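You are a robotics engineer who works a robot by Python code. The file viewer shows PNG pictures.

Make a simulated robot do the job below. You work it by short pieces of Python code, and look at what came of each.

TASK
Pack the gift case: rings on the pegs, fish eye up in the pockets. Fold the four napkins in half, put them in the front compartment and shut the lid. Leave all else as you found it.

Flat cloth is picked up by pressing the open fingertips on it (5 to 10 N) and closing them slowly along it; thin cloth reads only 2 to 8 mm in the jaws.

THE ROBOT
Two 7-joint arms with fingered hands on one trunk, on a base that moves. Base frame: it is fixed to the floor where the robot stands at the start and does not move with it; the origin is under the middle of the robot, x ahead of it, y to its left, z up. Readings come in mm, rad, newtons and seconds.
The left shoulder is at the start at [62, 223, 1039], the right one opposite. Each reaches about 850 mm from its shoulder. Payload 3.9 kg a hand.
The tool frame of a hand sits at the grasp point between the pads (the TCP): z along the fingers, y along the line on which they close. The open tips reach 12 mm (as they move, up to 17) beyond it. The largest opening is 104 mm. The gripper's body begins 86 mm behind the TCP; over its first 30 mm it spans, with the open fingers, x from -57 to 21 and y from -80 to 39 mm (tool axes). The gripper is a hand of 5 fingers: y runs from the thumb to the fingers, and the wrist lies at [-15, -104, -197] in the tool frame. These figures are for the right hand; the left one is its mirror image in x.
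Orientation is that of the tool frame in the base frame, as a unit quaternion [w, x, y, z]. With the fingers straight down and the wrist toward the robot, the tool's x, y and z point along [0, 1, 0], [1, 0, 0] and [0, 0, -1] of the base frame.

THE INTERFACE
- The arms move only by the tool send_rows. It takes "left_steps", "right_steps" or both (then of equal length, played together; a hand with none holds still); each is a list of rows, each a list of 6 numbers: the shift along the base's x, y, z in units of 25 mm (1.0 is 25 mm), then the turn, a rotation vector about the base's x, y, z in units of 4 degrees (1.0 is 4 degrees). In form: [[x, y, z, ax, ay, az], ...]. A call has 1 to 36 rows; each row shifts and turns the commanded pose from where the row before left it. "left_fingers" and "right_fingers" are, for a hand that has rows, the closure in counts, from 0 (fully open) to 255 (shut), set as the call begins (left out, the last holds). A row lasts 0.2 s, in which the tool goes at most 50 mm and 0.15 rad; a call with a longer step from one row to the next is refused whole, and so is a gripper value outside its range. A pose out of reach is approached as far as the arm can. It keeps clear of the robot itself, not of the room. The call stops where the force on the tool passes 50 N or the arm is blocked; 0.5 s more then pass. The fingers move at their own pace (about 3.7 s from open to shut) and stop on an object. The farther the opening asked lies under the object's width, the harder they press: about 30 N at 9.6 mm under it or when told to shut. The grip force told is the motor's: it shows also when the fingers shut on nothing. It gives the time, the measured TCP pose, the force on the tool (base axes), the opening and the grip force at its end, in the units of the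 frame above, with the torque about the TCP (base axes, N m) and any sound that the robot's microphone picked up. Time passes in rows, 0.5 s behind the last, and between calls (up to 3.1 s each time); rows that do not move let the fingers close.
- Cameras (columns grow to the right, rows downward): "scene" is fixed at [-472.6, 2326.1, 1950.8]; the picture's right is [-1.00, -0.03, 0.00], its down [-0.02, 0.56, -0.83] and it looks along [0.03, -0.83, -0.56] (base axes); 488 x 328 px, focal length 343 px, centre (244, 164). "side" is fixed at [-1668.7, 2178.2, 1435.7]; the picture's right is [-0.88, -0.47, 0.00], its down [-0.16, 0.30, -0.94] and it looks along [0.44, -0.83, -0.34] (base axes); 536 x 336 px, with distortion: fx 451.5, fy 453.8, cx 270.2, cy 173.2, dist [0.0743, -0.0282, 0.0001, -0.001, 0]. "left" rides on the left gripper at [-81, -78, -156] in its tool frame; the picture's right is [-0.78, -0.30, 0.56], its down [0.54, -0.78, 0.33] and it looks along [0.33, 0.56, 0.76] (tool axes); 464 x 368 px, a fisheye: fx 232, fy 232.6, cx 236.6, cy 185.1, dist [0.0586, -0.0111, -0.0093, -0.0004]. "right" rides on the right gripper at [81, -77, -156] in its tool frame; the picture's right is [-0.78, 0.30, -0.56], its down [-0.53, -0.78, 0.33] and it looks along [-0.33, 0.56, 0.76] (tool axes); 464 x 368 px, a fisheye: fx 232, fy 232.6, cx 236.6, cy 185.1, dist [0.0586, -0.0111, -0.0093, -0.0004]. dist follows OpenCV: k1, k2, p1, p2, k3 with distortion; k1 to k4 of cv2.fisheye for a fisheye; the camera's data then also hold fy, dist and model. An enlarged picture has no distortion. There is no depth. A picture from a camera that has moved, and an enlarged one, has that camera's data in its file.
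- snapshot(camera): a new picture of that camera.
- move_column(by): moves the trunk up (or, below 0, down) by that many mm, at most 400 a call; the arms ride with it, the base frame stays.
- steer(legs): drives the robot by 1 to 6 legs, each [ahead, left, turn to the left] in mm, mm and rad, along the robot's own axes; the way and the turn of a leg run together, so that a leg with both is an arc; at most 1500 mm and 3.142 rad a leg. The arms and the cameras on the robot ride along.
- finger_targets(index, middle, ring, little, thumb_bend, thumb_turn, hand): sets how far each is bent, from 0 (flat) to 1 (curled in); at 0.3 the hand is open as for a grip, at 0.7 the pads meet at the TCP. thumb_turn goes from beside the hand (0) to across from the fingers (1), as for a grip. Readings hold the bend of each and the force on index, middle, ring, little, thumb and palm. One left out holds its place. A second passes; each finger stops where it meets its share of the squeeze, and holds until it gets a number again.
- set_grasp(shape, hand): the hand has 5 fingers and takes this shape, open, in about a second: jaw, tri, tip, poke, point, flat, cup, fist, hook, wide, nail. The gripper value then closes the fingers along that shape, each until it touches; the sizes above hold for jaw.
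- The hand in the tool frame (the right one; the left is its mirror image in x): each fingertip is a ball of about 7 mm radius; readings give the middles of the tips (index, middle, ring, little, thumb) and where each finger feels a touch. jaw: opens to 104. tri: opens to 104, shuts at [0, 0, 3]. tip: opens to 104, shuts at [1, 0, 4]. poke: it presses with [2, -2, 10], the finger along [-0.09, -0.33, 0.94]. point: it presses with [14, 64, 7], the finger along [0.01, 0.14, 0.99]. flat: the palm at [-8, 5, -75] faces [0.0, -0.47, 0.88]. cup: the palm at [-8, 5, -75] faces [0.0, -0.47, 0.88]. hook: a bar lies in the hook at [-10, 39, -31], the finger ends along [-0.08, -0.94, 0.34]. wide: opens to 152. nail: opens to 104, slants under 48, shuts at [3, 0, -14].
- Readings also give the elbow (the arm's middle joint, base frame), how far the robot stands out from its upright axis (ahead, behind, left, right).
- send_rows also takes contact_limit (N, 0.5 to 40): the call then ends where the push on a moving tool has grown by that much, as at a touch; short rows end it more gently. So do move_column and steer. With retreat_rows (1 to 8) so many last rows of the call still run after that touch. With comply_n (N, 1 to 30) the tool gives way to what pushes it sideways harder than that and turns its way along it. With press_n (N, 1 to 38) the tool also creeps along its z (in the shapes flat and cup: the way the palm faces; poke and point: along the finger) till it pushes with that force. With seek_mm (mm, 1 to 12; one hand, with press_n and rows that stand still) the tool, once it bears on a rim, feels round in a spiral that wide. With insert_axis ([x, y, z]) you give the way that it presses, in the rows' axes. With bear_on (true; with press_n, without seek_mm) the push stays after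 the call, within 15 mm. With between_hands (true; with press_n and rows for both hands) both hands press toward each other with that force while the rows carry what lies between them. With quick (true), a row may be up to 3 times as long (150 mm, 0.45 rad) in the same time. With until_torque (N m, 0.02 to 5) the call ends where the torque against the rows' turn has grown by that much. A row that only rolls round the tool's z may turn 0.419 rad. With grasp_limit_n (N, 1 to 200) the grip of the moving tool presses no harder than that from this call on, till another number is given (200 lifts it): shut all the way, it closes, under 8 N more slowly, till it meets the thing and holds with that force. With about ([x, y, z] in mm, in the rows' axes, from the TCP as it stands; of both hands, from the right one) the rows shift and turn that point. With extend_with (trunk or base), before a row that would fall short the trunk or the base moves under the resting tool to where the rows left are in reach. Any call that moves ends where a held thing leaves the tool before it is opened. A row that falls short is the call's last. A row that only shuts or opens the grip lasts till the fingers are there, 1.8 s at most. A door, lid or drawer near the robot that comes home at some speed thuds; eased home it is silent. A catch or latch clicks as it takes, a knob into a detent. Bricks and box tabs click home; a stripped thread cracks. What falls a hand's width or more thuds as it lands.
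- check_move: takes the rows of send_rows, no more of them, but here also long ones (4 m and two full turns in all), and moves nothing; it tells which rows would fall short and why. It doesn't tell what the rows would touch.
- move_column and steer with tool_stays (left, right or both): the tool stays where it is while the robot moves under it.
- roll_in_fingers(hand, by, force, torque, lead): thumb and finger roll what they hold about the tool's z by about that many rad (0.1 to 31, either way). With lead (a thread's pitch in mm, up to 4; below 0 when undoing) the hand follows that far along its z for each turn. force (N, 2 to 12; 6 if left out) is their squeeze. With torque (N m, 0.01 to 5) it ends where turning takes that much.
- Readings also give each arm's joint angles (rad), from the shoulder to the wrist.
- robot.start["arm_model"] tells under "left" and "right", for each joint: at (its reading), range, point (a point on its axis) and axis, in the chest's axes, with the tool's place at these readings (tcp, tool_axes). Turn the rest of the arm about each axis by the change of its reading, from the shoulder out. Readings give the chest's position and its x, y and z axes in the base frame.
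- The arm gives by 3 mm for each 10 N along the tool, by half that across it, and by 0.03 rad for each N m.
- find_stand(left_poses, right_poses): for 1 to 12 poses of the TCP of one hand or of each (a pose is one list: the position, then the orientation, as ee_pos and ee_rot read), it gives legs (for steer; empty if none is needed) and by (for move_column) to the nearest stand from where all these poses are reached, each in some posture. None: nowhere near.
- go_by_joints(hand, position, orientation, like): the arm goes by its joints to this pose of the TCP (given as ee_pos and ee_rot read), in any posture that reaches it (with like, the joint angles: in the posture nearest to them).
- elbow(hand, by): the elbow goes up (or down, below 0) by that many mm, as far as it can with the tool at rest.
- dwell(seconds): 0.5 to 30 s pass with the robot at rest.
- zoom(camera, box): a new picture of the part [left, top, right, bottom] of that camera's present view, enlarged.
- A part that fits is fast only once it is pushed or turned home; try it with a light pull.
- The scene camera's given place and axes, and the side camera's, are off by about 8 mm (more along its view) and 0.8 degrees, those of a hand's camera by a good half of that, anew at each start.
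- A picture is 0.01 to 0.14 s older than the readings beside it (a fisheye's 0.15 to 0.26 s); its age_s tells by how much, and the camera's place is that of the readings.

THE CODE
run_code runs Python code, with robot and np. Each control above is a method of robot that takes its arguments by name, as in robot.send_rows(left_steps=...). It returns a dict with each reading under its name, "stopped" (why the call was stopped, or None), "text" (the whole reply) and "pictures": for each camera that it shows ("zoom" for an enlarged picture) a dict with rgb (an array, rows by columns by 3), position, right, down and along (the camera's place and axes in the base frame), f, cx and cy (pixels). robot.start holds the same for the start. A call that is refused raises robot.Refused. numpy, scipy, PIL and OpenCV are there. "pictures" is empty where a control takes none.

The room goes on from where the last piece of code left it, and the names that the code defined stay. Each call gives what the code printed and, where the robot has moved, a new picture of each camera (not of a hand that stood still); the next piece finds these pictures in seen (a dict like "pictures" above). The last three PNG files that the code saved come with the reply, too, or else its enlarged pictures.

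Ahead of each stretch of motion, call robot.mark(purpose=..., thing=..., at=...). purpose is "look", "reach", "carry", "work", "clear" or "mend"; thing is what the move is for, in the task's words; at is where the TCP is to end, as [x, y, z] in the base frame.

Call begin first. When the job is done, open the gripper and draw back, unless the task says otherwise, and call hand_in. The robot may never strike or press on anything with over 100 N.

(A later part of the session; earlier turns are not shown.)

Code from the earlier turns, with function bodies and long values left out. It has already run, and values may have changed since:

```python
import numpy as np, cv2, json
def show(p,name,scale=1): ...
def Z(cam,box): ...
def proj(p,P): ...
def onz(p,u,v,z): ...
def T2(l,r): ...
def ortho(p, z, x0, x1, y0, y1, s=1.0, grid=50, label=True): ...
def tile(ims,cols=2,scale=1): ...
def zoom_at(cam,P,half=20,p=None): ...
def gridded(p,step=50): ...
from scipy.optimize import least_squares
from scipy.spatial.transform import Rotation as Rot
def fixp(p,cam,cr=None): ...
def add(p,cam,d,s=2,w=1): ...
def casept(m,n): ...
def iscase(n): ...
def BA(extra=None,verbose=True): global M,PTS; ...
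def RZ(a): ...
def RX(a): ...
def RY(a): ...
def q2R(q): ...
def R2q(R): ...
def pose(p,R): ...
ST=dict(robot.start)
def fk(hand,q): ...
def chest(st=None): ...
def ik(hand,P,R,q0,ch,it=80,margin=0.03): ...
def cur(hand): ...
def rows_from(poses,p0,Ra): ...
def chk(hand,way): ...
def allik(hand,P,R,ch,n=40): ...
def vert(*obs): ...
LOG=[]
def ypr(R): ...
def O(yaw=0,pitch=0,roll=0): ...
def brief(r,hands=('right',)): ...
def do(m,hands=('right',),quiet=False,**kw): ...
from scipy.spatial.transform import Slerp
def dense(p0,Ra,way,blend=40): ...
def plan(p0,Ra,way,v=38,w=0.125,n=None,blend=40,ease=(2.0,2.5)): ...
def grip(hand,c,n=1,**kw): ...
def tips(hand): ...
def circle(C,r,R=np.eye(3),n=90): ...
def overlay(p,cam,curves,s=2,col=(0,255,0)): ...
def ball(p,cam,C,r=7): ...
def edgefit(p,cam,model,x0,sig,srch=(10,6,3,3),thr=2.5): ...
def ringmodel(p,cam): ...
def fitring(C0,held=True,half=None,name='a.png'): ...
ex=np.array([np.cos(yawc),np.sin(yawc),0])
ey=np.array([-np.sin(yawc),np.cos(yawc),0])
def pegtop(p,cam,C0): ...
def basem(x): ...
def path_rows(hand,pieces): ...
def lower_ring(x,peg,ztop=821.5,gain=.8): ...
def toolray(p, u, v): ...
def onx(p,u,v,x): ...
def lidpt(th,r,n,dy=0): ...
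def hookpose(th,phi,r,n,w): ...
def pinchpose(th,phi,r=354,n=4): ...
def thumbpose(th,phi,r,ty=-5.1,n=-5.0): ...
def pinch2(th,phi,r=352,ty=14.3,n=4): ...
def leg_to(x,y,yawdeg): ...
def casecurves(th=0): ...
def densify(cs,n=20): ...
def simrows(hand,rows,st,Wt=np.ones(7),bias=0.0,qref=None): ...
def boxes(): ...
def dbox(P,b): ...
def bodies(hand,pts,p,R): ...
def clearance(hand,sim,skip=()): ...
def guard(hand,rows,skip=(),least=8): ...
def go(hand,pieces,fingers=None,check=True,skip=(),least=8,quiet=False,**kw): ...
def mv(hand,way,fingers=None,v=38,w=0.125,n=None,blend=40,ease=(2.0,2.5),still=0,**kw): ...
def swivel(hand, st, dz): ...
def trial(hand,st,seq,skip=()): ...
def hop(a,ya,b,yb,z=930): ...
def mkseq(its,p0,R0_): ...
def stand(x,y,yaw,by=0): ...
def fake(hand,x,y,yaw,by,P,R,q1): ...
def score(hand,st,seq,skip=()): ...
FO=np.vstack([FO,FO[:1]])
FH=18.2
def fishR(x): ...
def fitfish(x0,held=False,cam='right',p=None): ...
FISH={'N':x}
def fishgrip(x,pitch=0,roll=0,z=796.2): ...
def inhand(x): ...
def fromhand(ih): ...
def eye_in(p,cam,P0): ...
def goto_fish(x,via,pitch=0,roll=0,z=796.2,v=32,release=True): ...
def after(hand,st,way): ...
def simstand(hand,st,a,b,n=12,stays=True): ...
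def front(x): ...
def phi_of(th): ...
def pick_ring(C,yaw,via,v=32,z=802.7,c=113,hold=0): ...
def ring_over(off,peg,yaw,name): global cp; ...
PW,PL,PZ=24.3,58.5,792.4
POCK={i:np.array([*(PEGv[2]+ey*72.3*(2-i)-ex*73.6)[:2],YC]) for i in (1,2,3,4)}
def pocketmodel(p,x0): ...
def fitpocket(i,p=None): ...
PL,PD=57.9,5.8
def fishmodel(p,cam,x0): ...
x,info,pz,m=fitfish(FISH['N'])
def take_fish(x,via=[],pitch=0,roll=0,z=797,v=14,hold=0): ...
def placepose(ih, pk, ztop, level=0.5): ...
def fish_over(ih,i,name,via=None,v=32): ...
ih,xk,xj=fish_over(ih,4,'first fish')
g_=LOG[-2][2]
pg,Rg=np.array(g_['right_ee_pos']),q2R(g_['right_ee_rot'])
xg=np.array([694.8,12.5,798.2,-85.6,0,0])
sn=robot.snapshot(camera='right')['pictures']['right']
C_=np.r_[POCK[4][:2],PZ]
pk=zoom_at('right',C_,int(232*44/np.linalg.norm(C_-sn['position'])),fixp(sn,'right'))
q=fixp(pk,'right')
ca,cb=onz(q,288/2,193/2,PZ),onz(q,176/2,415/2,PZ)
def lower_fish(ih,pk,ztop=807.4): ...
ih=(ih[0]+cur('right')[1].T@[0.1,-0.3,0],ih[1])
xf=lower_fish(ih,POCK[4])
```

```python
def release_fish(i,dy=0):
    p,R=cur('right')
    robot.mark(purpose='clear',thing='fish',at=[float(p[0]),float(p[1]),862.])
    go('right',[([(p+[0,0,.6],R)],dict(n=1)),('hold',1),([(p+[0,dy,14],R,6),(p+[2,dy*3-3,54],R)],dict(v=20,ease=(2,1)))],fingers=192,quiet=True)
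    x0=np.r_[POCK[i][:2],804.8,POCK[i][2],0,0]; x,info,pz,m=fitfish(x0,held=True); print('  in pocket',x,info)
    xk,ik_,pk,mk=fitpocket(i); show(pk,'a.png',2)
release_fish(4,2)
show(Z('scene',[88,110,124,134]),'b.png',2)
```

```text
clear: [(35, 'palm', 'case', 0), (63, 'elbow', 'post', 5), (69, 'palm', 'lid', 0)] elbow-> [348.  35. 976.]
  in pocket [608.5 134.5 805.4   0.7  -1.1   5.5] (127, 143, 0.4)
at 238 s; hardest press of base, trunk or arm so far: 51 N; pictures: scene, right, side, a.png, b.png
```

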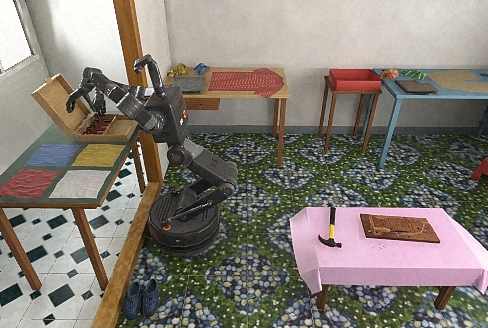

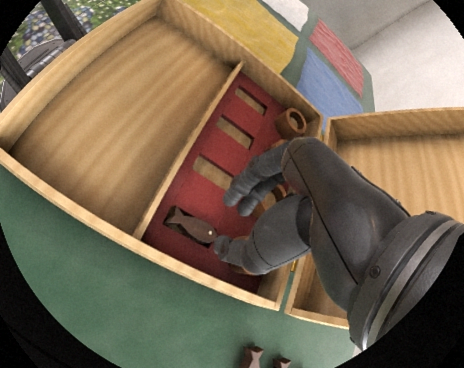

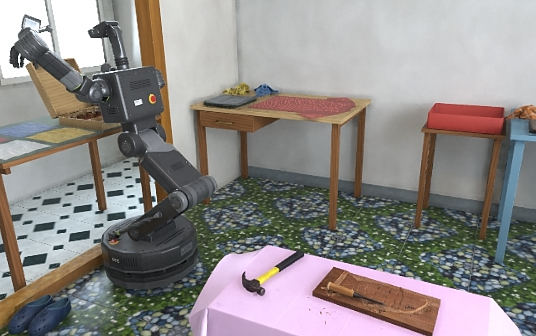

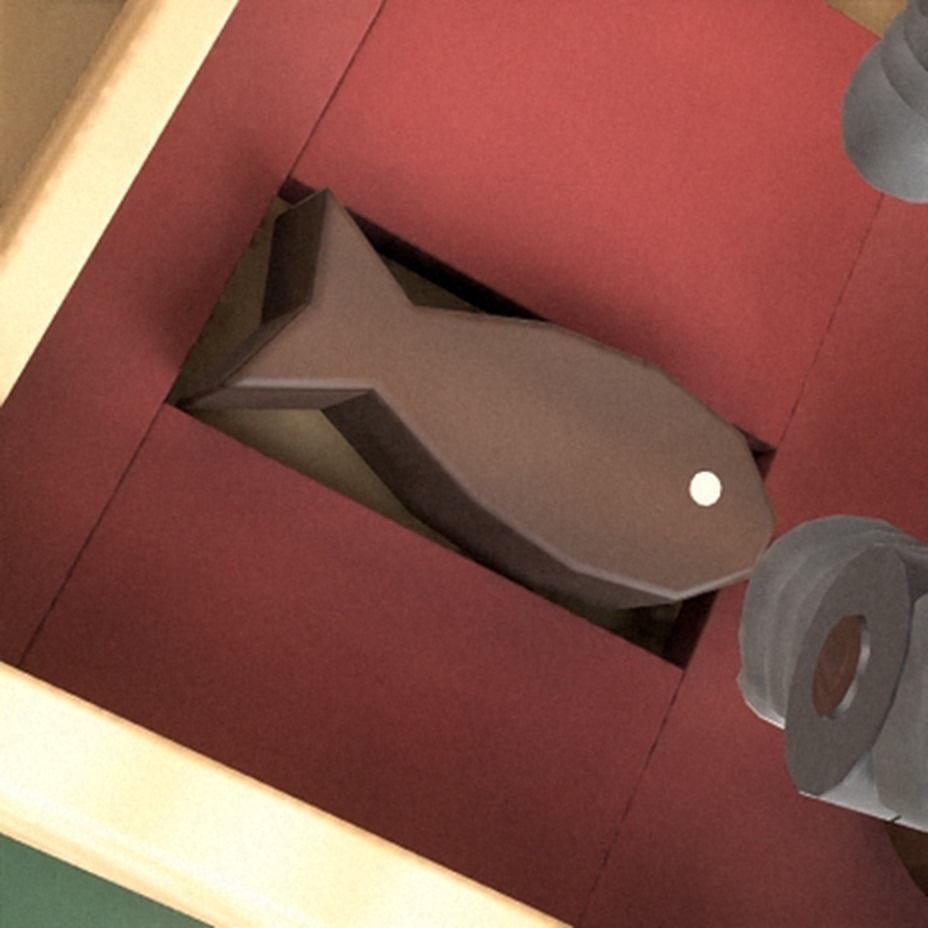

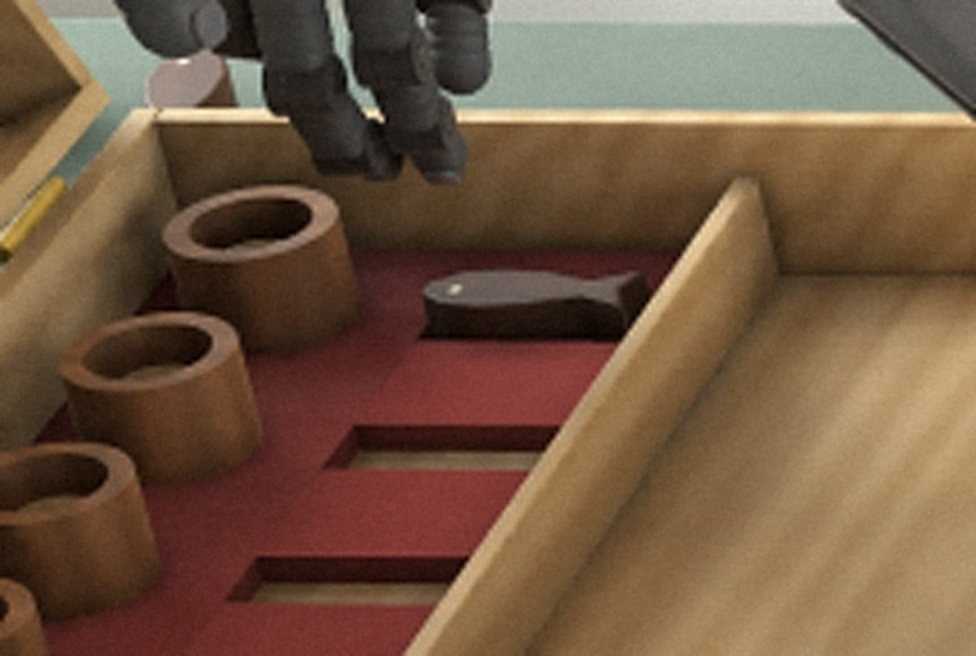

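```python
import io,contextlib
def fseq(p0,R0_,items):
    seq=[]
    for nm,P,R in items: seq.append((nm,hop(p0,R0_,P,R,878))); p0,R0_=P,R
    return seq
def fitems():
    it=[]
    for k,i,pi,ro in (('3',3,0,0),('4',2,0,0),('F',1,7,-4)):
        g=fishgrip(FISH[k],pi,ro,797); it+=[('f'+k,g[0],g[1]),('pk%d'%i,np.r_[POCK[i][:2]+[9,0],806],O(91,pi,ro))]
    return it
print({k:v for k,v in FISH.items()})
p,R=cur('right')
for yb,ps,by in [(432,42,20),(445,38,20),(432,42,60),(450,35,0),(420,46,20)]:
  for dz in (0,60):
    with contextlib.redirect_stdout(io.StringIO()):
        s1_=after('right',ST,[([690,70,885],O(40))])
        s1_=simstand('right',s1_,(44.5,451.7,0,20),(76,yb,ps,by))
        if dz: s1_=swivel('right',s1_,dz)
    print(yb,ps,by,dz,np.round(s1_['right_joint angles'],2).tolist(),score('right',s1_,fseq(s1_['right_ee_pos'],O(40),fitems())))
```

```text
{'N': array([694.9,  11.5, 798.2, -86.4,  -0. ,   0. ]), '3': array([756.2,   9.1, 798.9, -77. ,  -1.2,   2.2]), '4': array([809.7,   2. , 799.8, -76.8,   0.4,  -2.6]), 'F': array([870.3, -12.3, 799. , -72.4,   0.6,  -1.3])}
432 42 20 0 [1.01, 2.27, -1.41, 1.59, 2.65, -0.75, -1.07] (0, np.float64(0.07), (32, 'elbow', 'post', 'f4'))
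432 42 20 60 [0.58, 2.32, -1.4, 1.59, 3.3, -0.69, -1.54] (2, np.float64(0.02), (37, 'elbow', 'post', 'pk1'))
445 38 20 0 [0.92, 2.2, -1.31, 1.55, 2.67, -0.75, -1.08] (0, np.float64(0.13), (34, 'elbow', 'post', 'f4'))
445 38 20 60 [0.46, 2.28, -1.27, 1.55, 3.34, -0.71, -1.56] (2, np.float64(0.02), (40, 'elbow', 'post', 'f4'))
432 42 60 0 [0.95, 2.2, -1.49, 1.58, 2.74, -0.64, -1.17] (24, 'fF')
432 42 60 60 [0.66, 2.22, -1.44, 1.58, 3.16, -0.61, -1.48] (24, 'fF')
450 35 0 0 [0.91, 2.17, -1.19, 1.54, 2.61, -0.81, -1.01] (0, np.float64(0.25), (31, 'elbow', 'post', 'pk3'))
450 35 0 60 [0.48, 2.27, -1.16, 1.54, 3.2, -0.74, -1.43] (2, np.float64(0.02), (41, 'elbow', 'post', 'pk3'))
420 46 20 0 [1.05, 2.35, -1.49, 1.61, 2.69, -0.74, -1.1] (2, np.float64(0.02), (31, 'elbow', 'post', 'pk1'))
420 46 20 60 [0.62, 2.37, -1.51, 1.61, 3.36, -0.7, -1.6] (3, np.float64(0.02), (32, 'elbow', 'post', 'pk1'))
at 238 s; hardest press of base, trunk or arm so far: 51 N; pictures: none, as the robot has not moved
```

```python
s1_=after('right',ST,[([690,70,885],O(40))]); s1_=simstand('right',s1_,(44.5,451.7,0,20),(76,450,35,0))
_=trial('right',s1_,fseq(s1_['right_ee_pos'],O(40),fitems()))
s1_=after('right',ST,[([700,30,880],O(20))]); s1_=simstand('right',s1_,(44.5,451.7,0,20),(76,452,35,0))
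_=trial('right',s1_,fseq(s1_['right_ee_pos'],O(20),fitems()))
```

```text
stand (76, 450, 35, 0) err 0 [0.91, 2.17, -1.19, 1.54, 2.61, -0.81, -1.01] [ 330.   10. 1170.] [(5, 'elbow', 'post', 5), (11, 'fore', 'post', 5)]
  f3      err  0 [0.73, 1.95, -1.26, 1.27, 2.62, -0.51, -0.73] [ 395.   19. 1130.] [(40, 'palm', 'lid', 2), (43, 'elbow', 'post', 1)]
  pk3     err  0 [0.99, 1.98, -1.23, 1.78, 2.5, -1.0, -1.52] [ 370.    6. 1121.] [(27, 'palm', 'lid', 7), (32, 'elbow', 'post', 17)]
  f4      err  0 [0.61, 1.76, -0.99, 0.97, 2.46, -0.68, -0.68] [ 434.   31. 1085.] [(4, 'palm', 'lid', 9), (32, 'elbow', 'post', 0)]
  pk2     err  0 [0.88, 1.9, -1.05, 1.91, 2.38, -0.88, -1.28] [ 396.   15. 1114.] [(-8, 'palm', 'lid', 7), (34, 'palm', 'case', 18)]
  fF      err  0 [0.66, 1.43, -0.4, 0.55, 1.94, -0.89, -0.87] [ 474.   60. 1001.] [(-20, 'palm', 'lid', 12), (26, 'cam', 'lid', 20)]
  pk1     err  0 [0.77, 1.84, -0.94, 2.02, 2.39, -0.66, -1.24] [ 415.   23. 1105.] [(-31, 'palm', 'lid', 8), (28, 'cam', 'lid', 0)]
  stand (76, 452, 35, 0) err 0 [0.94, 2.19, -1.25, 1.54, 2.43, -0.66, -0.63] [ 320.   10. 1170.] [(10, 'fore', 'post', 5), (11, 'elbow', 'post', 4)]
  f3      err  0 [0.9, 1.93, -1.33, 1.27, 2.44, -0.55, -0.63] [ 387.   13. 1115.] [(39, 'elbow', 'post', 6), (39, 'fore', 'post', 1)]
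  pk3     err  0 [1.14, 1.96, -1.31, 1.78, 2.42, -1.05, -1.46] [ 365.    1. 1104.] [(27, 'palm', 'lid', 7), (28, 'elbow', 'post', 16)]
  f4      err  0 [0.84, 1.74, -1.12, 0.96, 2.33, -0.72, -0.64] [ 430.   28. 1073.] [(4, 'palm', 'lid', 9), (28, 'elbow', 'post', 1)]
  pk2     err  0 [1.05, 1.88, -1.17, 1.91, 2.31, -0.93, -1.23] [ 391.   11. 1097.] [(-8, 'palm', 'lid', 7), (31, 'elbow', 'post', 12)]
  fF      err  0 [0.89, 1.46, -0.77, 0.53, 2.11, -0.86, -0.91] [ 476.   63. 1011.] [(-20, 'palm', 'lid', 12), (26, 'cam', 'lid', 20)]
  pk1     err  0 [0.98, 1.81, -1.1, 2.02, 2.31, -0.71, -1.18] [ 410.   19. 1088.] [(-31, 'palm', 'lid', 8), (28, 'cam', 'lid', 0)]
at 238 s; hardest press of base, trunk or arm so far: 51 N; pictures: none, as the robot has not moved
```

```python
def fseq(p0,R0_,items):
    seq=[]
    for nm,P,R in items:
        if nm[0]=='p': way=[([p0[0]-3,p0[1],862],R0_,30),([672,2,878],O(35),60),([P[0],P[1]-4,878],O(88),28),(P,R)]
        elif p0[1]>100: way=[([p0[0],p0[1],878],R0_,28),([672,2,878],O(35),60),([P[0]-3,P[1],858],R,30),(P,R)]
        else: way=[([P[0]-3,P[1],858],R,30),(P,R)]
        seq.append((nm,way)); p0,R0_=P,R
    return seq
s1_=after('right',ST,[([700,30,880],O(20))]); s1_=simstand('right',s1_,(44.5,451.7,0,20),(76,462,37,0))
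_=trial('right',s1_,fseq(s1_['right_ee_pos'],O(20),fitems()))
```

```text
stand (76, 462, 37, 0) err 0 [1.0, 2.22, -1.33, 1.51, 2.46, -0.69, -0.69] [ 321.   24. 1167.] [(13, 'fore', 'post', 4), (15, 'elbow', 'post', 4)]
  f3      err  0 [1.0, 1.95, -1.44, 1.23, 2.49, -0.58, -0.7] [ 388.   27. 1112.] [(45, 'fore', 'post', 1), (51, 'palm', 'lid', 2)]
  pk3     err  0 [1.24, 2.02, -1.41, 1.76, 2.42, -1.08, -1.5] [ 360.   14. 1103.] [(19, 'fore', 'post', 5), (34, 'palm', 'case', 17)]
  f4      err  0 [0.93, 1.76, -1.26, 0.91, 2.45, -0.73, -0.73] [ 436.   45. 1075.] [(19, 'fore', 'post', 11), (41, 'elbow', 'post', 0)]
  pk2     err  0 [1.12, 1.95, -1.27, 1.91, 2.35, -0.94, -1.29] [ 385.   24. 1104.] [(20, 'fore', 'post', 6), (34, 'palm', 'case', 19)]
  fF      err  0 [0.97, 1.49, -0.96, 0.43, 2.29, -0.88, -1.01] [ 488.   85. 1016.] [(18, 'fore', 'post', 12), (26, 'cam', 'lid', 21)]
  pk1     err  0 [0.98, 1.9, -1.16, 2.02, 2.42, -0.69, -1.3] [ 405.   34. 1106.] [(19, 'fore', 'post', 7), (28, 'cam', 'lid', 0)]
at 238 s; hardest press of base, trunk or arm so far: 51 N; pictures: none, as the robot has not moved
```

```python
g=fishgrip(FISH['3'])
robot.mark(purpose='reach',thing='second fish',at=g[0].tolist())
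p,R=cur('right')
r=mv('right',[([630,110,882],O(75,-4),25),([695,35,880],O(18))],v=34,fingers=168)
r=do('steer',legs=[leg_to(76,462,37)],tool_stays='right'); assert not r['stopped']
r=do('move_column',by=-25,tool_stays='right',quiet=True); assert not r['stopped']
c_,Rc_=chest(); print('shoulder',Rc_@[39.5,-223,0]+c_,ST['right_elbow'],ST['right_joint angles'])
for k in '34F':
    x,info,pz,m=fitfish(np.r_[FISH[k][:2],798.2,FISH[k][3]]); print(k,x,info)
    if info[2]<.8: FISH[k]=x
ims=[]
for i in (3,2,1):
    xk,info,pk,mk=fitpocket(i); print(i,POCK[i],xk,info); ims.append(overlay(pk,'right',mk(xk),1))
show(tile(ims),'a.png')
```

```text
clear: [(41, 'fore', 'post', 10), (43, 'elbow', 'post', 11), (55, 'upper', 'post', 11)] elbow-> [316.  -0. 975.]
t=241.4 stop=None base=[44.6, 451.7, -0.007]
  right p=[694.2, 35.1, 880.8] ypr=[18.  -0.2 -0.1] F=[-0.4, -0.2, 0.1] open=32.8 grip=0.0 ff=[0.1, 0.0, 0.0, 0.0, 0.1, 0.0] elbow=[314.0, -0.0, 976.0] q=[1.27, 0.81, -0.59, 1.12, 1.15, -1.34, -0.28]
  extra {"right joints allow a turn about the tool's z of": [2.269, -0.698], 'hardest press of base, trunk or arm so far': '51 N', 'stops so far': 1}
t=244.6 stop=None base=[63.9, 457.1, 0.292]
  right p=[694.2, 34.2, 880.7] ypr=[18.2 -0.2 -0.1] F=[-0.1, -0.2, 0.3] open=32.8 grip=0.0 ff=[0.0, 0.0, 0.0, 0.0, 0.0, 0.0] elbow=[301.0, -44.0, 1036.0] q=[0.62, 1.47, -0.3, 1.43, 1.55, -1.09, -0.16]
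  extra {'hardest press of base, trunk or arm so far': '51 N', 'stops so far': 1, 'cut short': 'leg 1'}
shoulder [ 184.9  259.1 1035.1] [303.0, -46.0, 1026.0] [0.623, 1.525, -0.246, 1.456, 1.593, -1.115, -0.148]
3 [753.5   8.9 801.1 -76.8   0.   -0. ] (138, 143, 0.45)
4 [812.7   1.5 798.2 -83.   -0.   -0. ] (125, 143, 0.91)
F [871.2 -12.9 798.2 -79.9  -0.   -0. ] (117, 143, 0.73)
3 [605.9 206.4   1.8] [606.3 205.3   1.9] (86, 100, 0.25)
2 [602.8 277.3   1.9] [604.1 277.3   2. ] (69, 100, 0.32)
1 [600.6 348.7   1.8] [601.8 349.3   1.9] (66, 100, 0.18)
at 246 s; hardest press of base, trunk or arm so far: 51 N; pictures: scene, right, left, side, a.png
```

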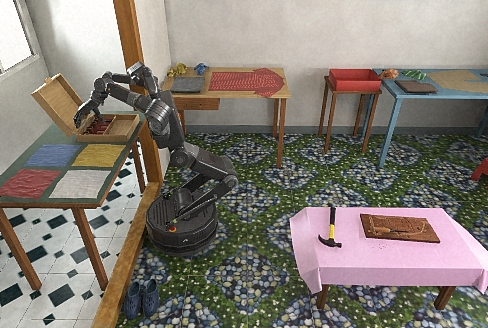

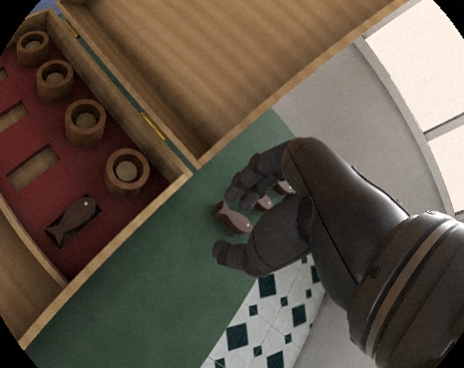

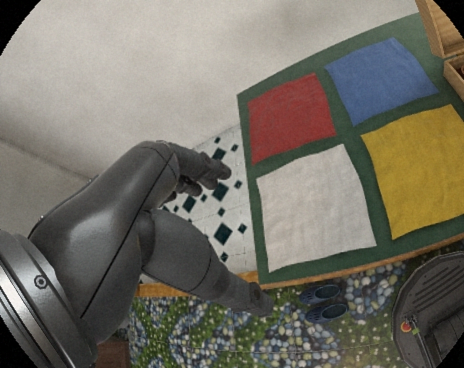

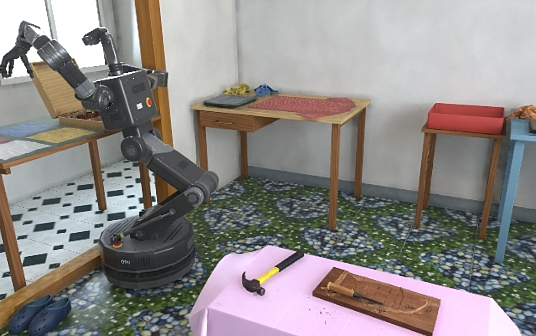

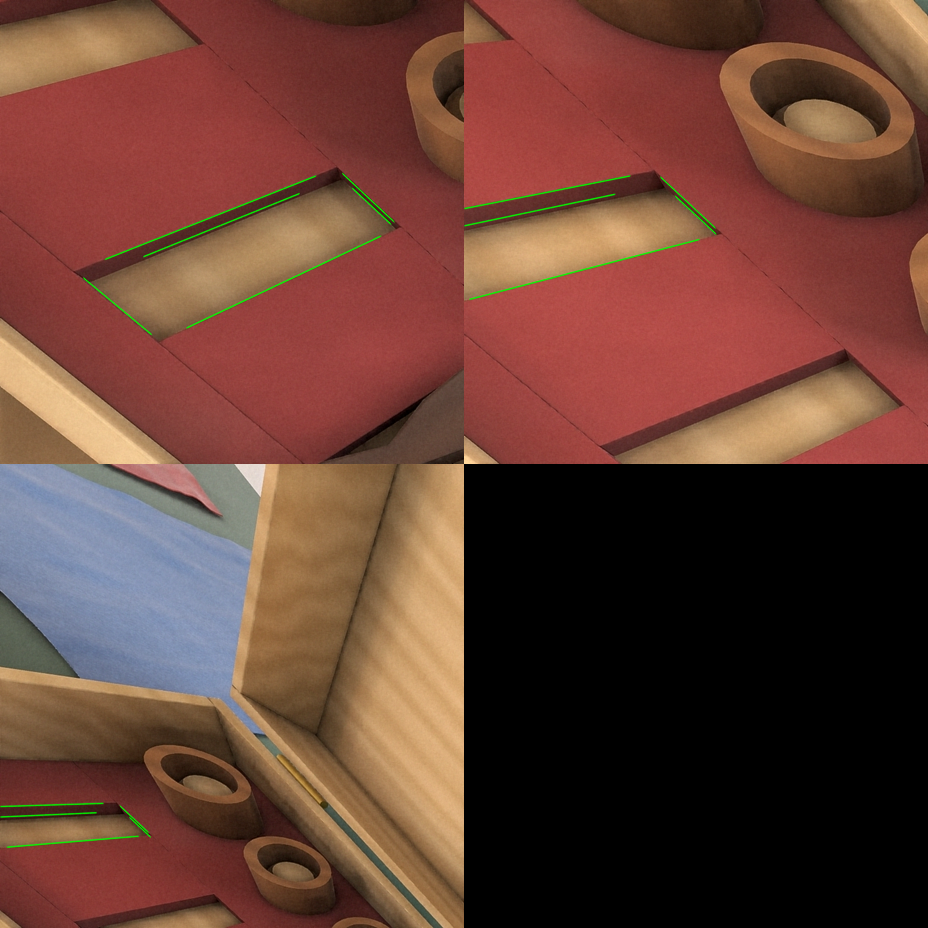

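```python
print(LOG[-2][2]['text'][-300:])
FISH['3']=np.array([755,9,798.2,-77,0,0]); FISH['4']=np.array([810.5,2,798.2,-78,0,0]); FISH['F']=np.array([870.5,-12.5,798.2,-73,0,0])
print('now',clearance('right',simrows('right',[[0]*6],ST))[:3])
a0=(63.9,457.1,16.7,-5)
for b0 in [(76,462,37,-5),(76,470,38,-5)]:
    s1_=simstand('right',ST,a0,b0,n=25); _=trial('right',s1_,fseq(s1_['right_ee_pos'],O(18),fitems()))
```

```text
5.0]
robot x, y, heading: [63.9, 457.1, 0.292]
stands out: [550.0, 420.0, 540.0, 650.0]
chest position: [74.0, 458.8, 1069.0]
chest axes: [[0.9476, 0.2822, -0.1501], [-0.2852, 0.9585, 0.0011], [0.1441, 0.0418, 0.9887]]
hardest press of base, trunk or arm so far: 51 N
stops so far: 1
cut short: leg 1
now [(10, 'fore', 'post', 0), (16, 'elbow', 'post', 0), (28, 'upper', 'post', 0)]
  stand (76, 462, 37, -5) err 0 [1.08, 2.25, -1.32, 1.56, 2.34, -0.7, -0.57] [ 309.   21. 1156.] [(12, 'fore', 'post', 0), (22, 'elbow', 'post', 0)]
  f3      err  0 [1.12, 1.97, -1.47, 1.24, 2.38, -0.61, -0.64] [ 381.   23. 1100.] [(44, 'fore', 'post', 2), (49, 'elbow', 'post', 5)]
  pk3     err  0 [1.34, 2.02, -1.45, 1.77, 2.38, -1.12, -1.46] [ 355.   12. 1087.] [(18, 'fore', 'post', 5), (34, 'palm', 'case', 17)]
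  f4      err  0 [1.04, 1.77, -1.31, 0.93, 2.35, -0.74, -0.66] [ 432.   43. 1068.] [(18, 'fore', 'post', 11), (39, 'elbow', 'post', 0)]
  pk2     err  0 [1.24, 1.95, -1.32, 1.91, 2.31, -0.98, -1.25] [ 381.   21. 1089.] [(19, 'fore', 'post', 6), (34, 'palm', 'case', 19)]
  fF      err  0 [1.07, 1.52, -1.1, 0.47, 2.34, -0.86, -0.99] [ 485.   81. 1017.] [(17, 'fore', 'post', 12), (25, 'cam', 'lid', 21)]
  pk1     err  0 [1.14, 1.89, -1.26, 2.03, 2.35, -0.74, -1.23] [ 400.   29. 1088.] [(17, 'fore', 'post', 7), (27, 'cam', 'lid', 0)]
  stand (76, 470, 38, -5) err 0 [1.11, 2.26, -1.36, 1.53, 2.36, -0.72, -0.61] [ 309.   31. 1154.] [(12, 'fore', 'post', 0), (22, 'elbow', 'post', 0)]
  f3      err  0 [1.16, 1.98, -1.52, 1.2, 2.41, -0.64, -0.68] [ 383.   33. 1097.] [(48, 'fore', 'post', 2), (51, 'palm', 'lid', 2)]
  pk3     err  0 [1.36, 2.05, -1.48, 1.75, 2.38, -1.14, -1.49] [ 352.   21. 1087.] [(21, 'fore', 'post', 5), (34, 'palm', 'case', 17)]
  f4      err  0 [1.09, 1.78, -1.38, 0.88, 2.4, -0.76, -0.71] [ 436.   55. 1067.] [(22, 'fore', 'post', 10), (42, 'palm', 'case', 0)]
  pk2     err  0 [1.27, 1.99, -1.37, 1.9, 2.32, -0.99, -1.29] [ 376.   30. 1090.] [(24, 'fore', 'post', 6), (34, 'palm', 'case', 19)]
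  fF      err  0 [1.11, 1.5, -1.14, 0.36, 2.38, -0.91, -1.06] [ 496.  101. 1013.] [(21, 'fore', 'post', 12), (25, 'cam', 'lid', 21)]
  pk1     err  0 [1.2, 1.93, -1.33, 2.02, 2.37, -0.76, -1.27] [ 394.   37. 1089.] [(21, 'fore', 'post', 7), (27, 'cam', 'lid', 0)]
at 246 s; hardest press of base, trunk or arm so far: 51 N; pictures: none, as the robot has not moved
```

```python
r=do('steer',legs=[leg_to(76,464,37)],tool_stays='right'); assert not r['stopped']
c_,Rc_=chest(); print('shoulder',Rc_@[39.5,-223,0]+c_)
assert 'cut short' not in r
def fit_on_table(x):
    x=np.r_[x[:2],798.2,x[3],0,0]
    sn=robot.snapshot(camera='right')['pictures']['right']; d=np.linalg.norm(x[:3]-sn['position'])
    p=zoom_at('right',x[:3]-[0,0,7],int(232*42/d),fixp(sn,'right')); best=None
    e0=x[:3]+fishR(x)@[19,2.7,0]; e=eye_in(p,'right',e0)
    if e is not None and np.linalg.norm(e-e0)<12: x[:2]+=(e-e0)[:2]
    for dy in (0,-4,4):
        x1=x.copy(); ee=x[:3]+fishR(x)@[19,2.7,0]; x1[3]+=dy; x1[:3]=ee-fishR(x1)@[19,2.7,0]; m0=fishmodel(p,'right',x1)
        m=lambda y,m0=m0: m0(np.r_[y[:2],798.2,y[2],0,0])
        y,info=edgefit(p,'right',m,x1[[0,1,3]],np.array([3,3,6]),srch=(10,6,4,3),thr=1.5)
        if best is None or info[2]/info[0]<best[1][2]/best[1][0]: best=(np.r_[y[:2],798.2,y[2],0,0],info,p,m0)
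    return best
def take_fish(x,via=[],pitch=0,roll=0,z=797.6,v=14):
    g=fishgrip(x,pitch,roll,z)
    go('right',[(via+[(g[0]+[0,0,30],g[1],14),g],dict(v=v,ease=(2,4)))],fingers=168)
    x,info,pz,m=fit_on_table(x); e=fishgrip(x,pitch,roll,z)[0]-cur('right')[0]; print('  fish',x,info,'err',e)
    assert np.linalg.norm(e)<6.5 and info[2]<1
    r=go('right',[([(cur('right')[0]+e*[1,1,0],cur('right')[1])],dict(n=1)),('hold',3)],fingers=240,check=False,quiet=True,grasp_limit_n=8); print('  held',r['right_opening'],r['right_finger forces'])
    assert 14<r['right_opening']<23
    x,info,pz,m=fit_on_table(x); print('  in hand',x,info); show(overlay(pz,'right',m(x)),'b.png')
    return inhand(x)
def fish_over(ih,i,name,v=32):
    p,R=cur('right'); T,R2=placepose(ih,POCK[i],PZ+FH+14,0)
    robot.mark(purpose='carry',thing=name,at=[float(T[0]),float(T[1]),806.])
    Rm=Slerp([0,1],Rot.from_matrix([R,R2]))(.92).as_matrix(); R1=Slerp([0,1],Rot.from_matrix([R,R2]))(.15).as_matrix()
    mv('right',[([p[0]-4,p[1],862],R,30),([688,18,878],R1,55),([T[0],T[1]-4,878],Rm,28),(T,R2)],v=v,ease=(2,3.5))
    j=i-1 if i>1 else None
    if j:
        xj,ij,pj,mj=fitpocket(j); POCK[i]=xj+np.r_[-ey[:2]*72.3,0]; POCK[j]=xj; print('  from neighbour',POCK[i],ij)
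    xf=fromhand(ih); print('  fish',xf)
    pk=zoom_at('right',np.r_[POCK[i][:2],PZ],50); show(overlay(pk,'right',pocketmodel(pk,POCK[i])(POCK[i])+fishmodel(pk,'right',xf)(xf)),'a.png'); return pk
x,info,pz,m=fit_on_table(FISH['3']); print(x,info)
ih=take_fish(x,v=20)
pk=fish_over(ih,3,'second fish')
```

```text
t=249.2 stop=None base=[71.4, 463.1, 0.645]
  right p=[694.1, 34.1, 881.1] ypr=[18.3 -0.1 -0.4] F=[-0.3, -0.1, 0.2] open=32.8 grip=0.1 ff=[0.0, 0.1, 0.0, 0.0, 0.0, 0.0] elbow=[308.0, 22.0, 1156.0] q=[1.08, 2.23, -1.32, 1.54, 2.32, -0.7, -0.56]
  extra {'hardest press of base, trunk or arm so far': '51 N', 'stops so far': 1}
shoulder [ 257.2  321.3 1035.4]
[755.5   8.  798.2 -76.8   0.    0. ] (143, 143, 0.73)
  clear: [(43, 'fore', 'post', 3), (47, 'elbow', 'post', 4), (47, 'palm', 'lid', 3)] elbow-> [ 381.   22. 1097.]
t=251.5 stop=None base=[71.4, 463.1, 0.643]
  right p=[757.9, -0.7, 799.5] ypr=[13.2  0.2 -0.1] F=[-0.9, 0.1, 4.1] open=33.0 grip=0.0 ff=[0.1, 4.1, 0.0, 0.1, 0.0, 0.1] elbow=[379.0, 24.0, 1096.0] q=[1.15, 1.95, -1.48, 1.21, 2.35, -0.63, -0.63]
  extra {'right_touch': [None, [-7.5, 41.0, 1.5], None, None, None], "right joints allow a turn about the tool's z of": [2.618, -0.873], 'hardest press of base, trunk or arm so far': '51 N', 'stops so far': 1}
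  fish [755.7   8.5 798.2 -77.    0.    0. ] (143, 143, 0.74) err [-0.2  0.4 -1.9]
  held 15.2 [5.5, 3.0, 0.0, 0.0, 8.9, 0.1]
  in hand [755.5  10.5 798.2 -73.5   0.    0. ] (140, 143, 0.6)
  clear: [(33, 'fore', 'post', 3), (38, 'elbow', 'post', 16), (50, 'upper', 'post', 16)] elbow-> [ 347.    9. 1088.]
t=257.6 stop=None base=[71.4, 463.1, 0.643]
  right p=[616.3, 207.3, 823.3] ypr=[88.2  0.1  0. ] F=[-0.2, -0.2, 0.2] open=15.2 grip=7.8 ff=[5.5, 2.9, 0.0, 0.0, 8.3, 0.0] elbow=[347.0, 12.0, 1091.0] q=[1.34, 2.03, -1.41, 1.77, 2.37, -1.13, -1.38]
  extra {'right_touch': [[8.7, 10.1, 4.3], [-8.2, 9.3, 4.6], None, None, [-0.5, -12.2, 2.9]], "right joints allow a turn about the tool's z of": [1.396, -1.571], 'hardest press of base, trunk or arm so far': '51 N', 'stops so far': 1}
  from neighbour [605.7 207.4   2.1] (63, 100, 0.46)
  fish [606.3 206.9 824.1   1.6  -0.    0. ]
at 258 s; hardest press of base, trunk or arm so far: 51 N; pictures: scene, right, left, side, b.png, a.png
```

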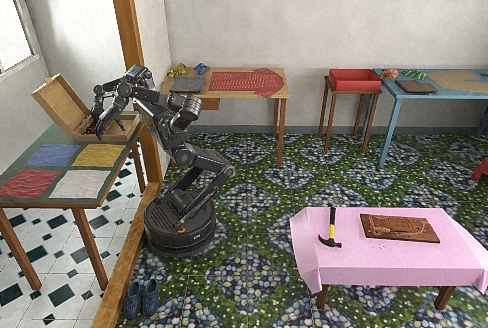

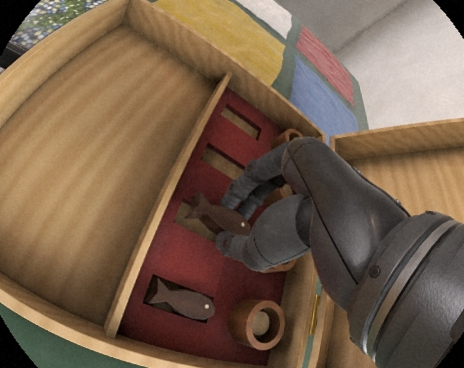

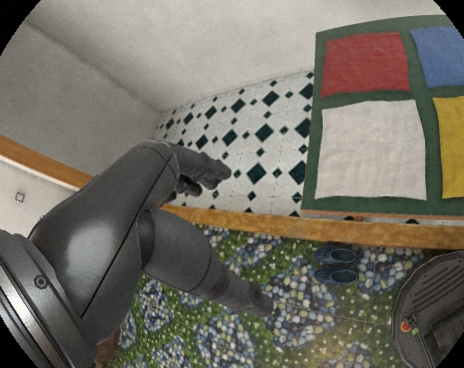

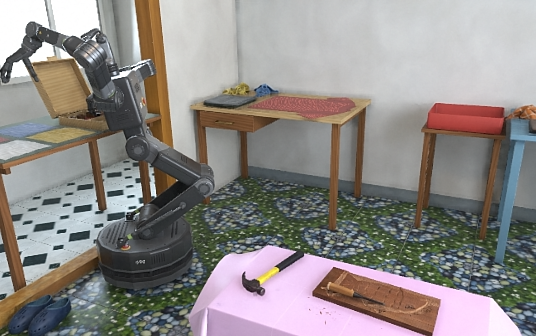

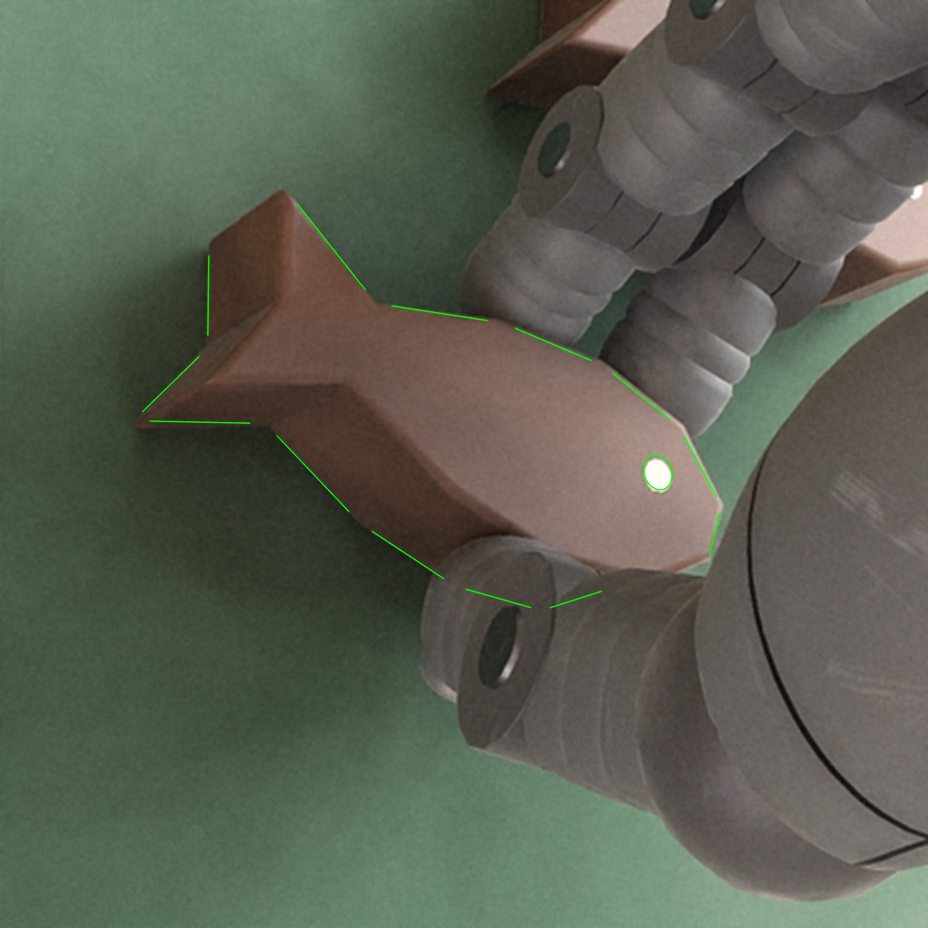

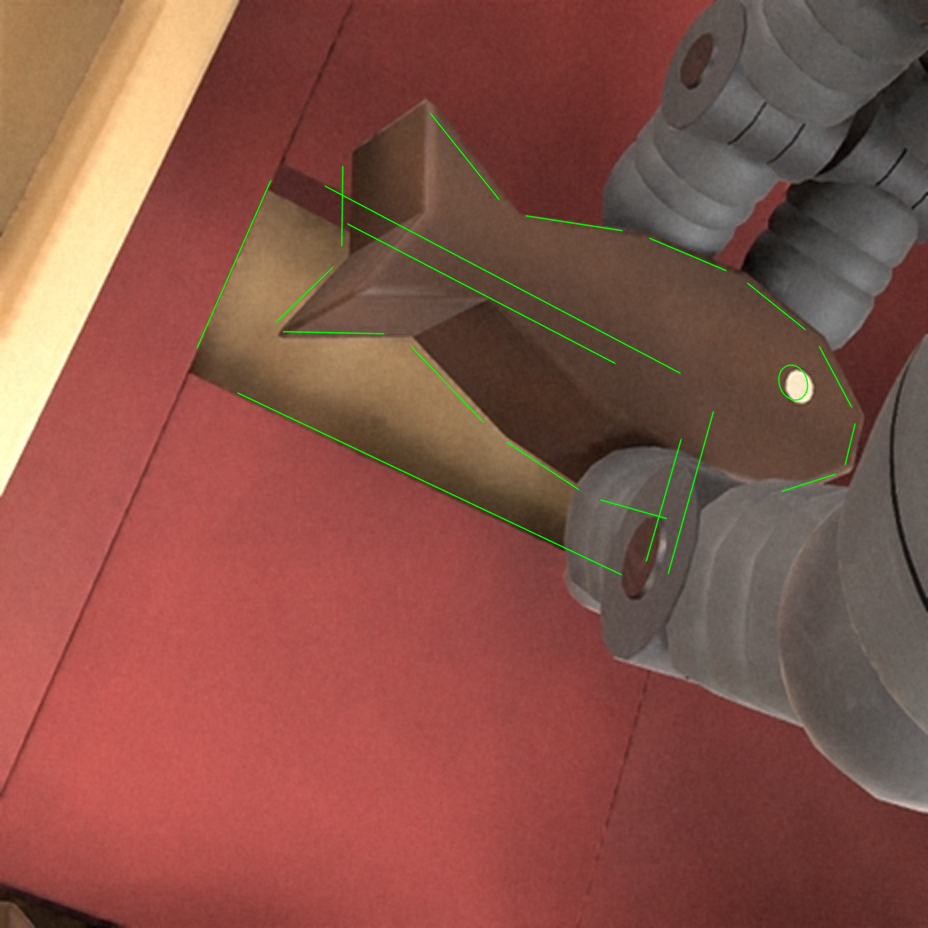

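```python
ih=(ih[0]+cur('right')[1].T@[0.5,0.1,0],ih[1])
xf=lower_fish(ih,POCK[3]+[0,-.2,0],ztop=808.2)
assert xf[2]<811
release_fish(3)
```

```text
clear: [(36, 'palm', 'case', 5), (39, 'elbow', 'post', 5), (51, 'upper', 'post', 5)] elbow-> [ 351.   10. 1087.]
t=259.5 stop=stopped in row 6 (right hand): the force on the tool changed by as much as was asked; the commanded pose now lies on the row's line, as far along as the tool got base=[71.4, 463.1, 0.643]
  right p=[615.1, 207.4, 810.8] ypr=[88.7  0.2  0. ] F=[-0.4, 0.0, 0.9] open=14.5 grip=7.9 ff=[5.6, 3.0, 0.0, 0.0, 8.6, 0.0] elbow=[350.0, 12.0, 1089.0] q=[1.35, 2.02, -1.45, 1.77, 2.37, -1.11, -1.41]
  extra {'right_touch': [[9.1, 8.7, 4.3], [-8.2, 8.4, 2.8], None, None, [-0.3, -11.7, 2.5]], "right joints allow a turn about the tool's z of": [1.571, -1.571], 'hardest press of base, trunk or arm so far': '51 N', 'stops so far': 1, 'stopped in row 6 (right hand)': "the force on the tool changed by as much as was asked; the commanded pose now lies on the row's line, as far along as the tool got"}
  fish now [605.6 207.  811.6   2.2   0.1   0. ]
Traceback (most recent call last):
  File "code89", line 4, in <module>
    assert xf[2]<811
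           ^^^^^^^^^
AssertionError
at 259 s; hardest press of base, trunk or arm so far: 51 N; pictures: scene, right, side, a.png
```

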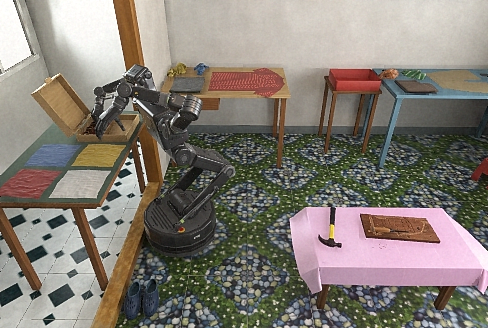

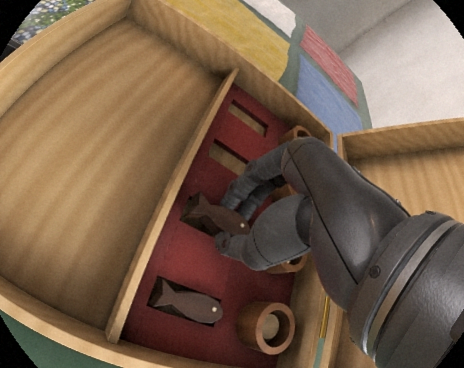

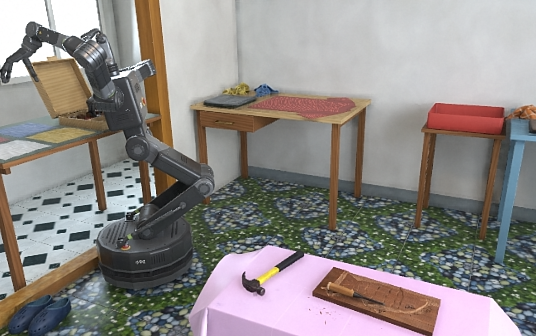

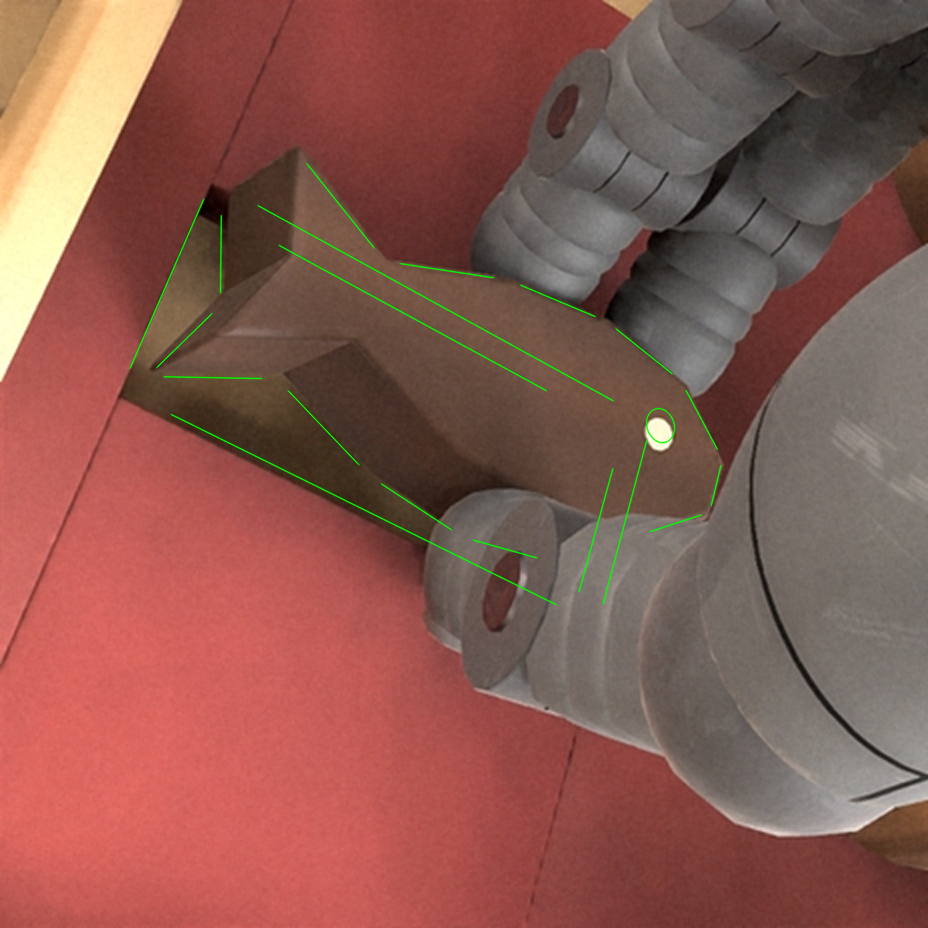

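```python
p,R=cur('right'); C_=xf[:3]; R2=RZ(2)@R; p2=C_+RZ(2)@(p-C_)+[0,-.9,0]
r=mv('right',[(p2+[0,0,.6],R2,.3),(p2+[0,0,-3.6],R2)],n=4,ease=(.5,.5),contact_limit=3)
xf=fromhand(ih); print(xf)
pz=zoom_at('right',xf[:3]-[0,0,8],52); show(pz,'a.png',2)
```

```text
clear: [(36, 'palm', 'case', 3), (39, 'elbow', 'post', 0), (51, 'upper', 'post', 0)] elbow-> [ 354.   11. 1086.]
t=261.0 stop=stopped in row 4 (right hand): the force on the tool changed by as much as was asked; the commanded pose now lies on the row's line, as far along as the tool got base=[71.4, 463.1, 0.643]
  right p=[615.0, 207.3, 810.4] ypr=[91.  -0.2  0. ] F=[-0.3, -0.3, 0.6] open=14.0 grip=8.0 ff=[5.4, 3.4, 0.0, 0.0, 8.8, 0.1] elbow=[354.0, 13.0, 1087.0] q=[1.35, 2.01, -1.44, 1.76, 2.36, -1.13, -1.44]
  extra {'right_touch': [[8.2, 8.7, 3.7], [-7.6, 8.7, 4.2], None, None, [0.5, -11.3, 3.3]], "right joints allow a turn about the tool's z of": [1.571, -1.571], 'hardest press of base, trunk or arm so far': '51 N', 'stops so far': 1, 'stopped in row 4 (right hand)': "the force on the tool changed by as much as was asked; the commanded pose now lies on the row's line, as far along as the tool got"}
[605.6 206.5 811.2   4.5  -0.4   0. ]
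at 261 s; hardest press of base, trunk or arm so far: 51 N; pictures: scene, side, a.png
```

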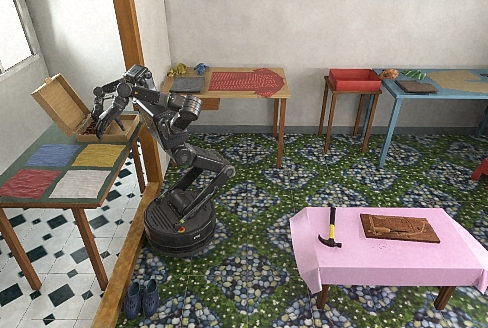

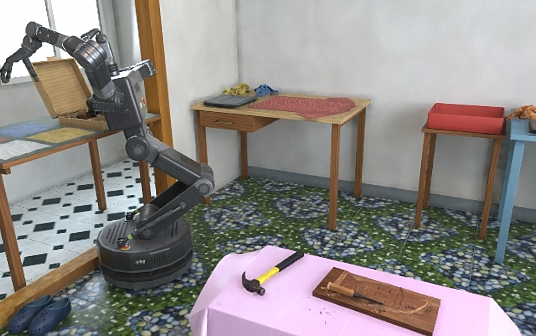

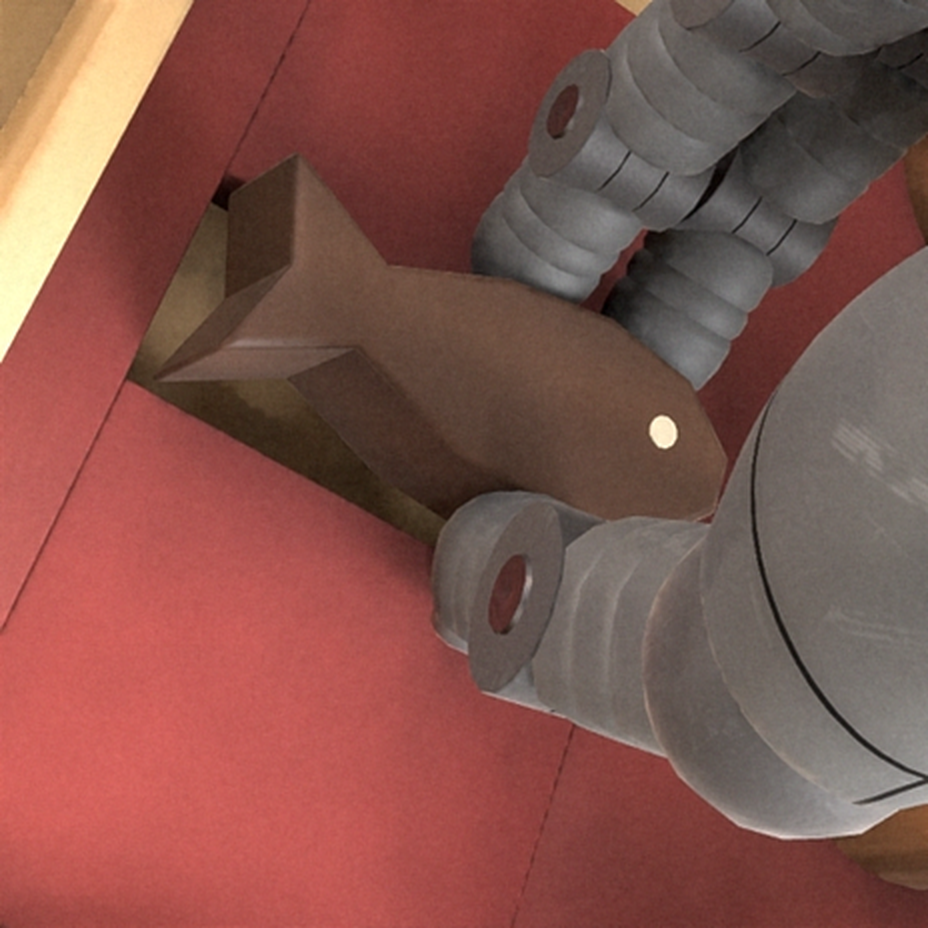

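```python
q=fixp(pz,'right')
fp=np.array([[-27.3,10,0],[-23.3,0,0],[-27.3,-10,-FH],[-27.3,10,-FH],[-23.3,0,-FH],[-15,-4.2,-FH],[-15,-4.2,0],[-15,4.2,0],[19,2.7,0],[27.5,3,0],[27.5,-3,0],[-2,9,0],[10,10.4,0],[20.3,8.6,0]])
fu=np.array([(297,155),(290,266),(155,379),(228,197),(227,297),(288,377),(358,348),(386,265),(663,432),(726,462),(714,510),(510,280),(618,321),(692,383)])/2
s_=least_squares(lambda x:np.r_[(proj(q,x[:3]+fp@fishR(x).T)-fu).ravel(),(x[2]-xf[2])/1],xf); xs=s_.x; print(xs,s_.fun.round(1))
for z_ in (792.4,793.4):
    ca,cb,cc=onz(q,225/2,175/2,z_),onz(q,127/2,378/2,z_),onz(q,432/2,545/2,z_); print(ca,cb,'side yaw',np.degrees(np.arctan2(*(cc-cb)[1::-1])))
    o=(ca+cb)/2; B=xs[:3]+np.c_[FO,np.full(len(FO),-FH)]@fishR(xs).T-o
    print(np.c_[B@ex,B@ey,B[:,2]][:-1].T)
print(ST['right_wrist_torque'],ST['right_force'])
xj,ij,pj,mj=fitpocket(2); print(xj,ij); show(overlay(pj,'right',mj(xj)),'a.png')
```

```text
[606.  206.2 810.5   4.9   5.5  -1.3] [ 0.   0.6  2.3  0.6 -1.4 -2.3  1.3  0.7  0.1  2.4 -2.6 -1.5 -1.8 -1.2 -0.2  1.   0.5 -2.   2.3 -1.2  0.4  2.   1.6  1.2 -1.5  0.6 -0.9 -1.  -0.7]
[576.7 217.6 792.4] [577.6 193.4 792.4] side yaw 1.9741073039950476
[[56.6 49.1 38.7 26.8 14.1  1.5  6.   2.6 14.6 27.8 39.9 50.  56.9]
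 [ 6.1 11.2 12.5 10.4  5.  10.1  0.3 -9.8 -3.4 -7.5 -8.2 -5.9  0.1]
 [ 1.1  1.4  1.3  0.8 -0.1  0.1 -0.7 -1.8 -0.9 -0.9 -0.7 -0.2  0.6]]
[576.5 217.1 793.4] [577.4 193.1 793.4] side yaw 1.9741073039950068
[[56.8 49.3 38.9 27.  14.3  1.7  6.3  2.9 14.8 28.  40.1 50.3 57.2]
 [ 6.5 11.7 12.9 10.9  5.4 10.5  0.8 -9.4 -2.9 -7.  -7.8 -5.4  0.5]
 [ 0.1  0.4  0.3 -0.2 -1.1 -0.9 -1.7 -2.8 -1.9 -1.9 -1.7 -1.2 -0.4]]
[0.01, -0.04, -0.02] [-0.3, -0.3, 0.6]
[603.6 278.8   1.9] (67, 100, 0.36)
at 261 s; hardest press of base, trunk or arm so far: 51 N; pictures: a.png
```

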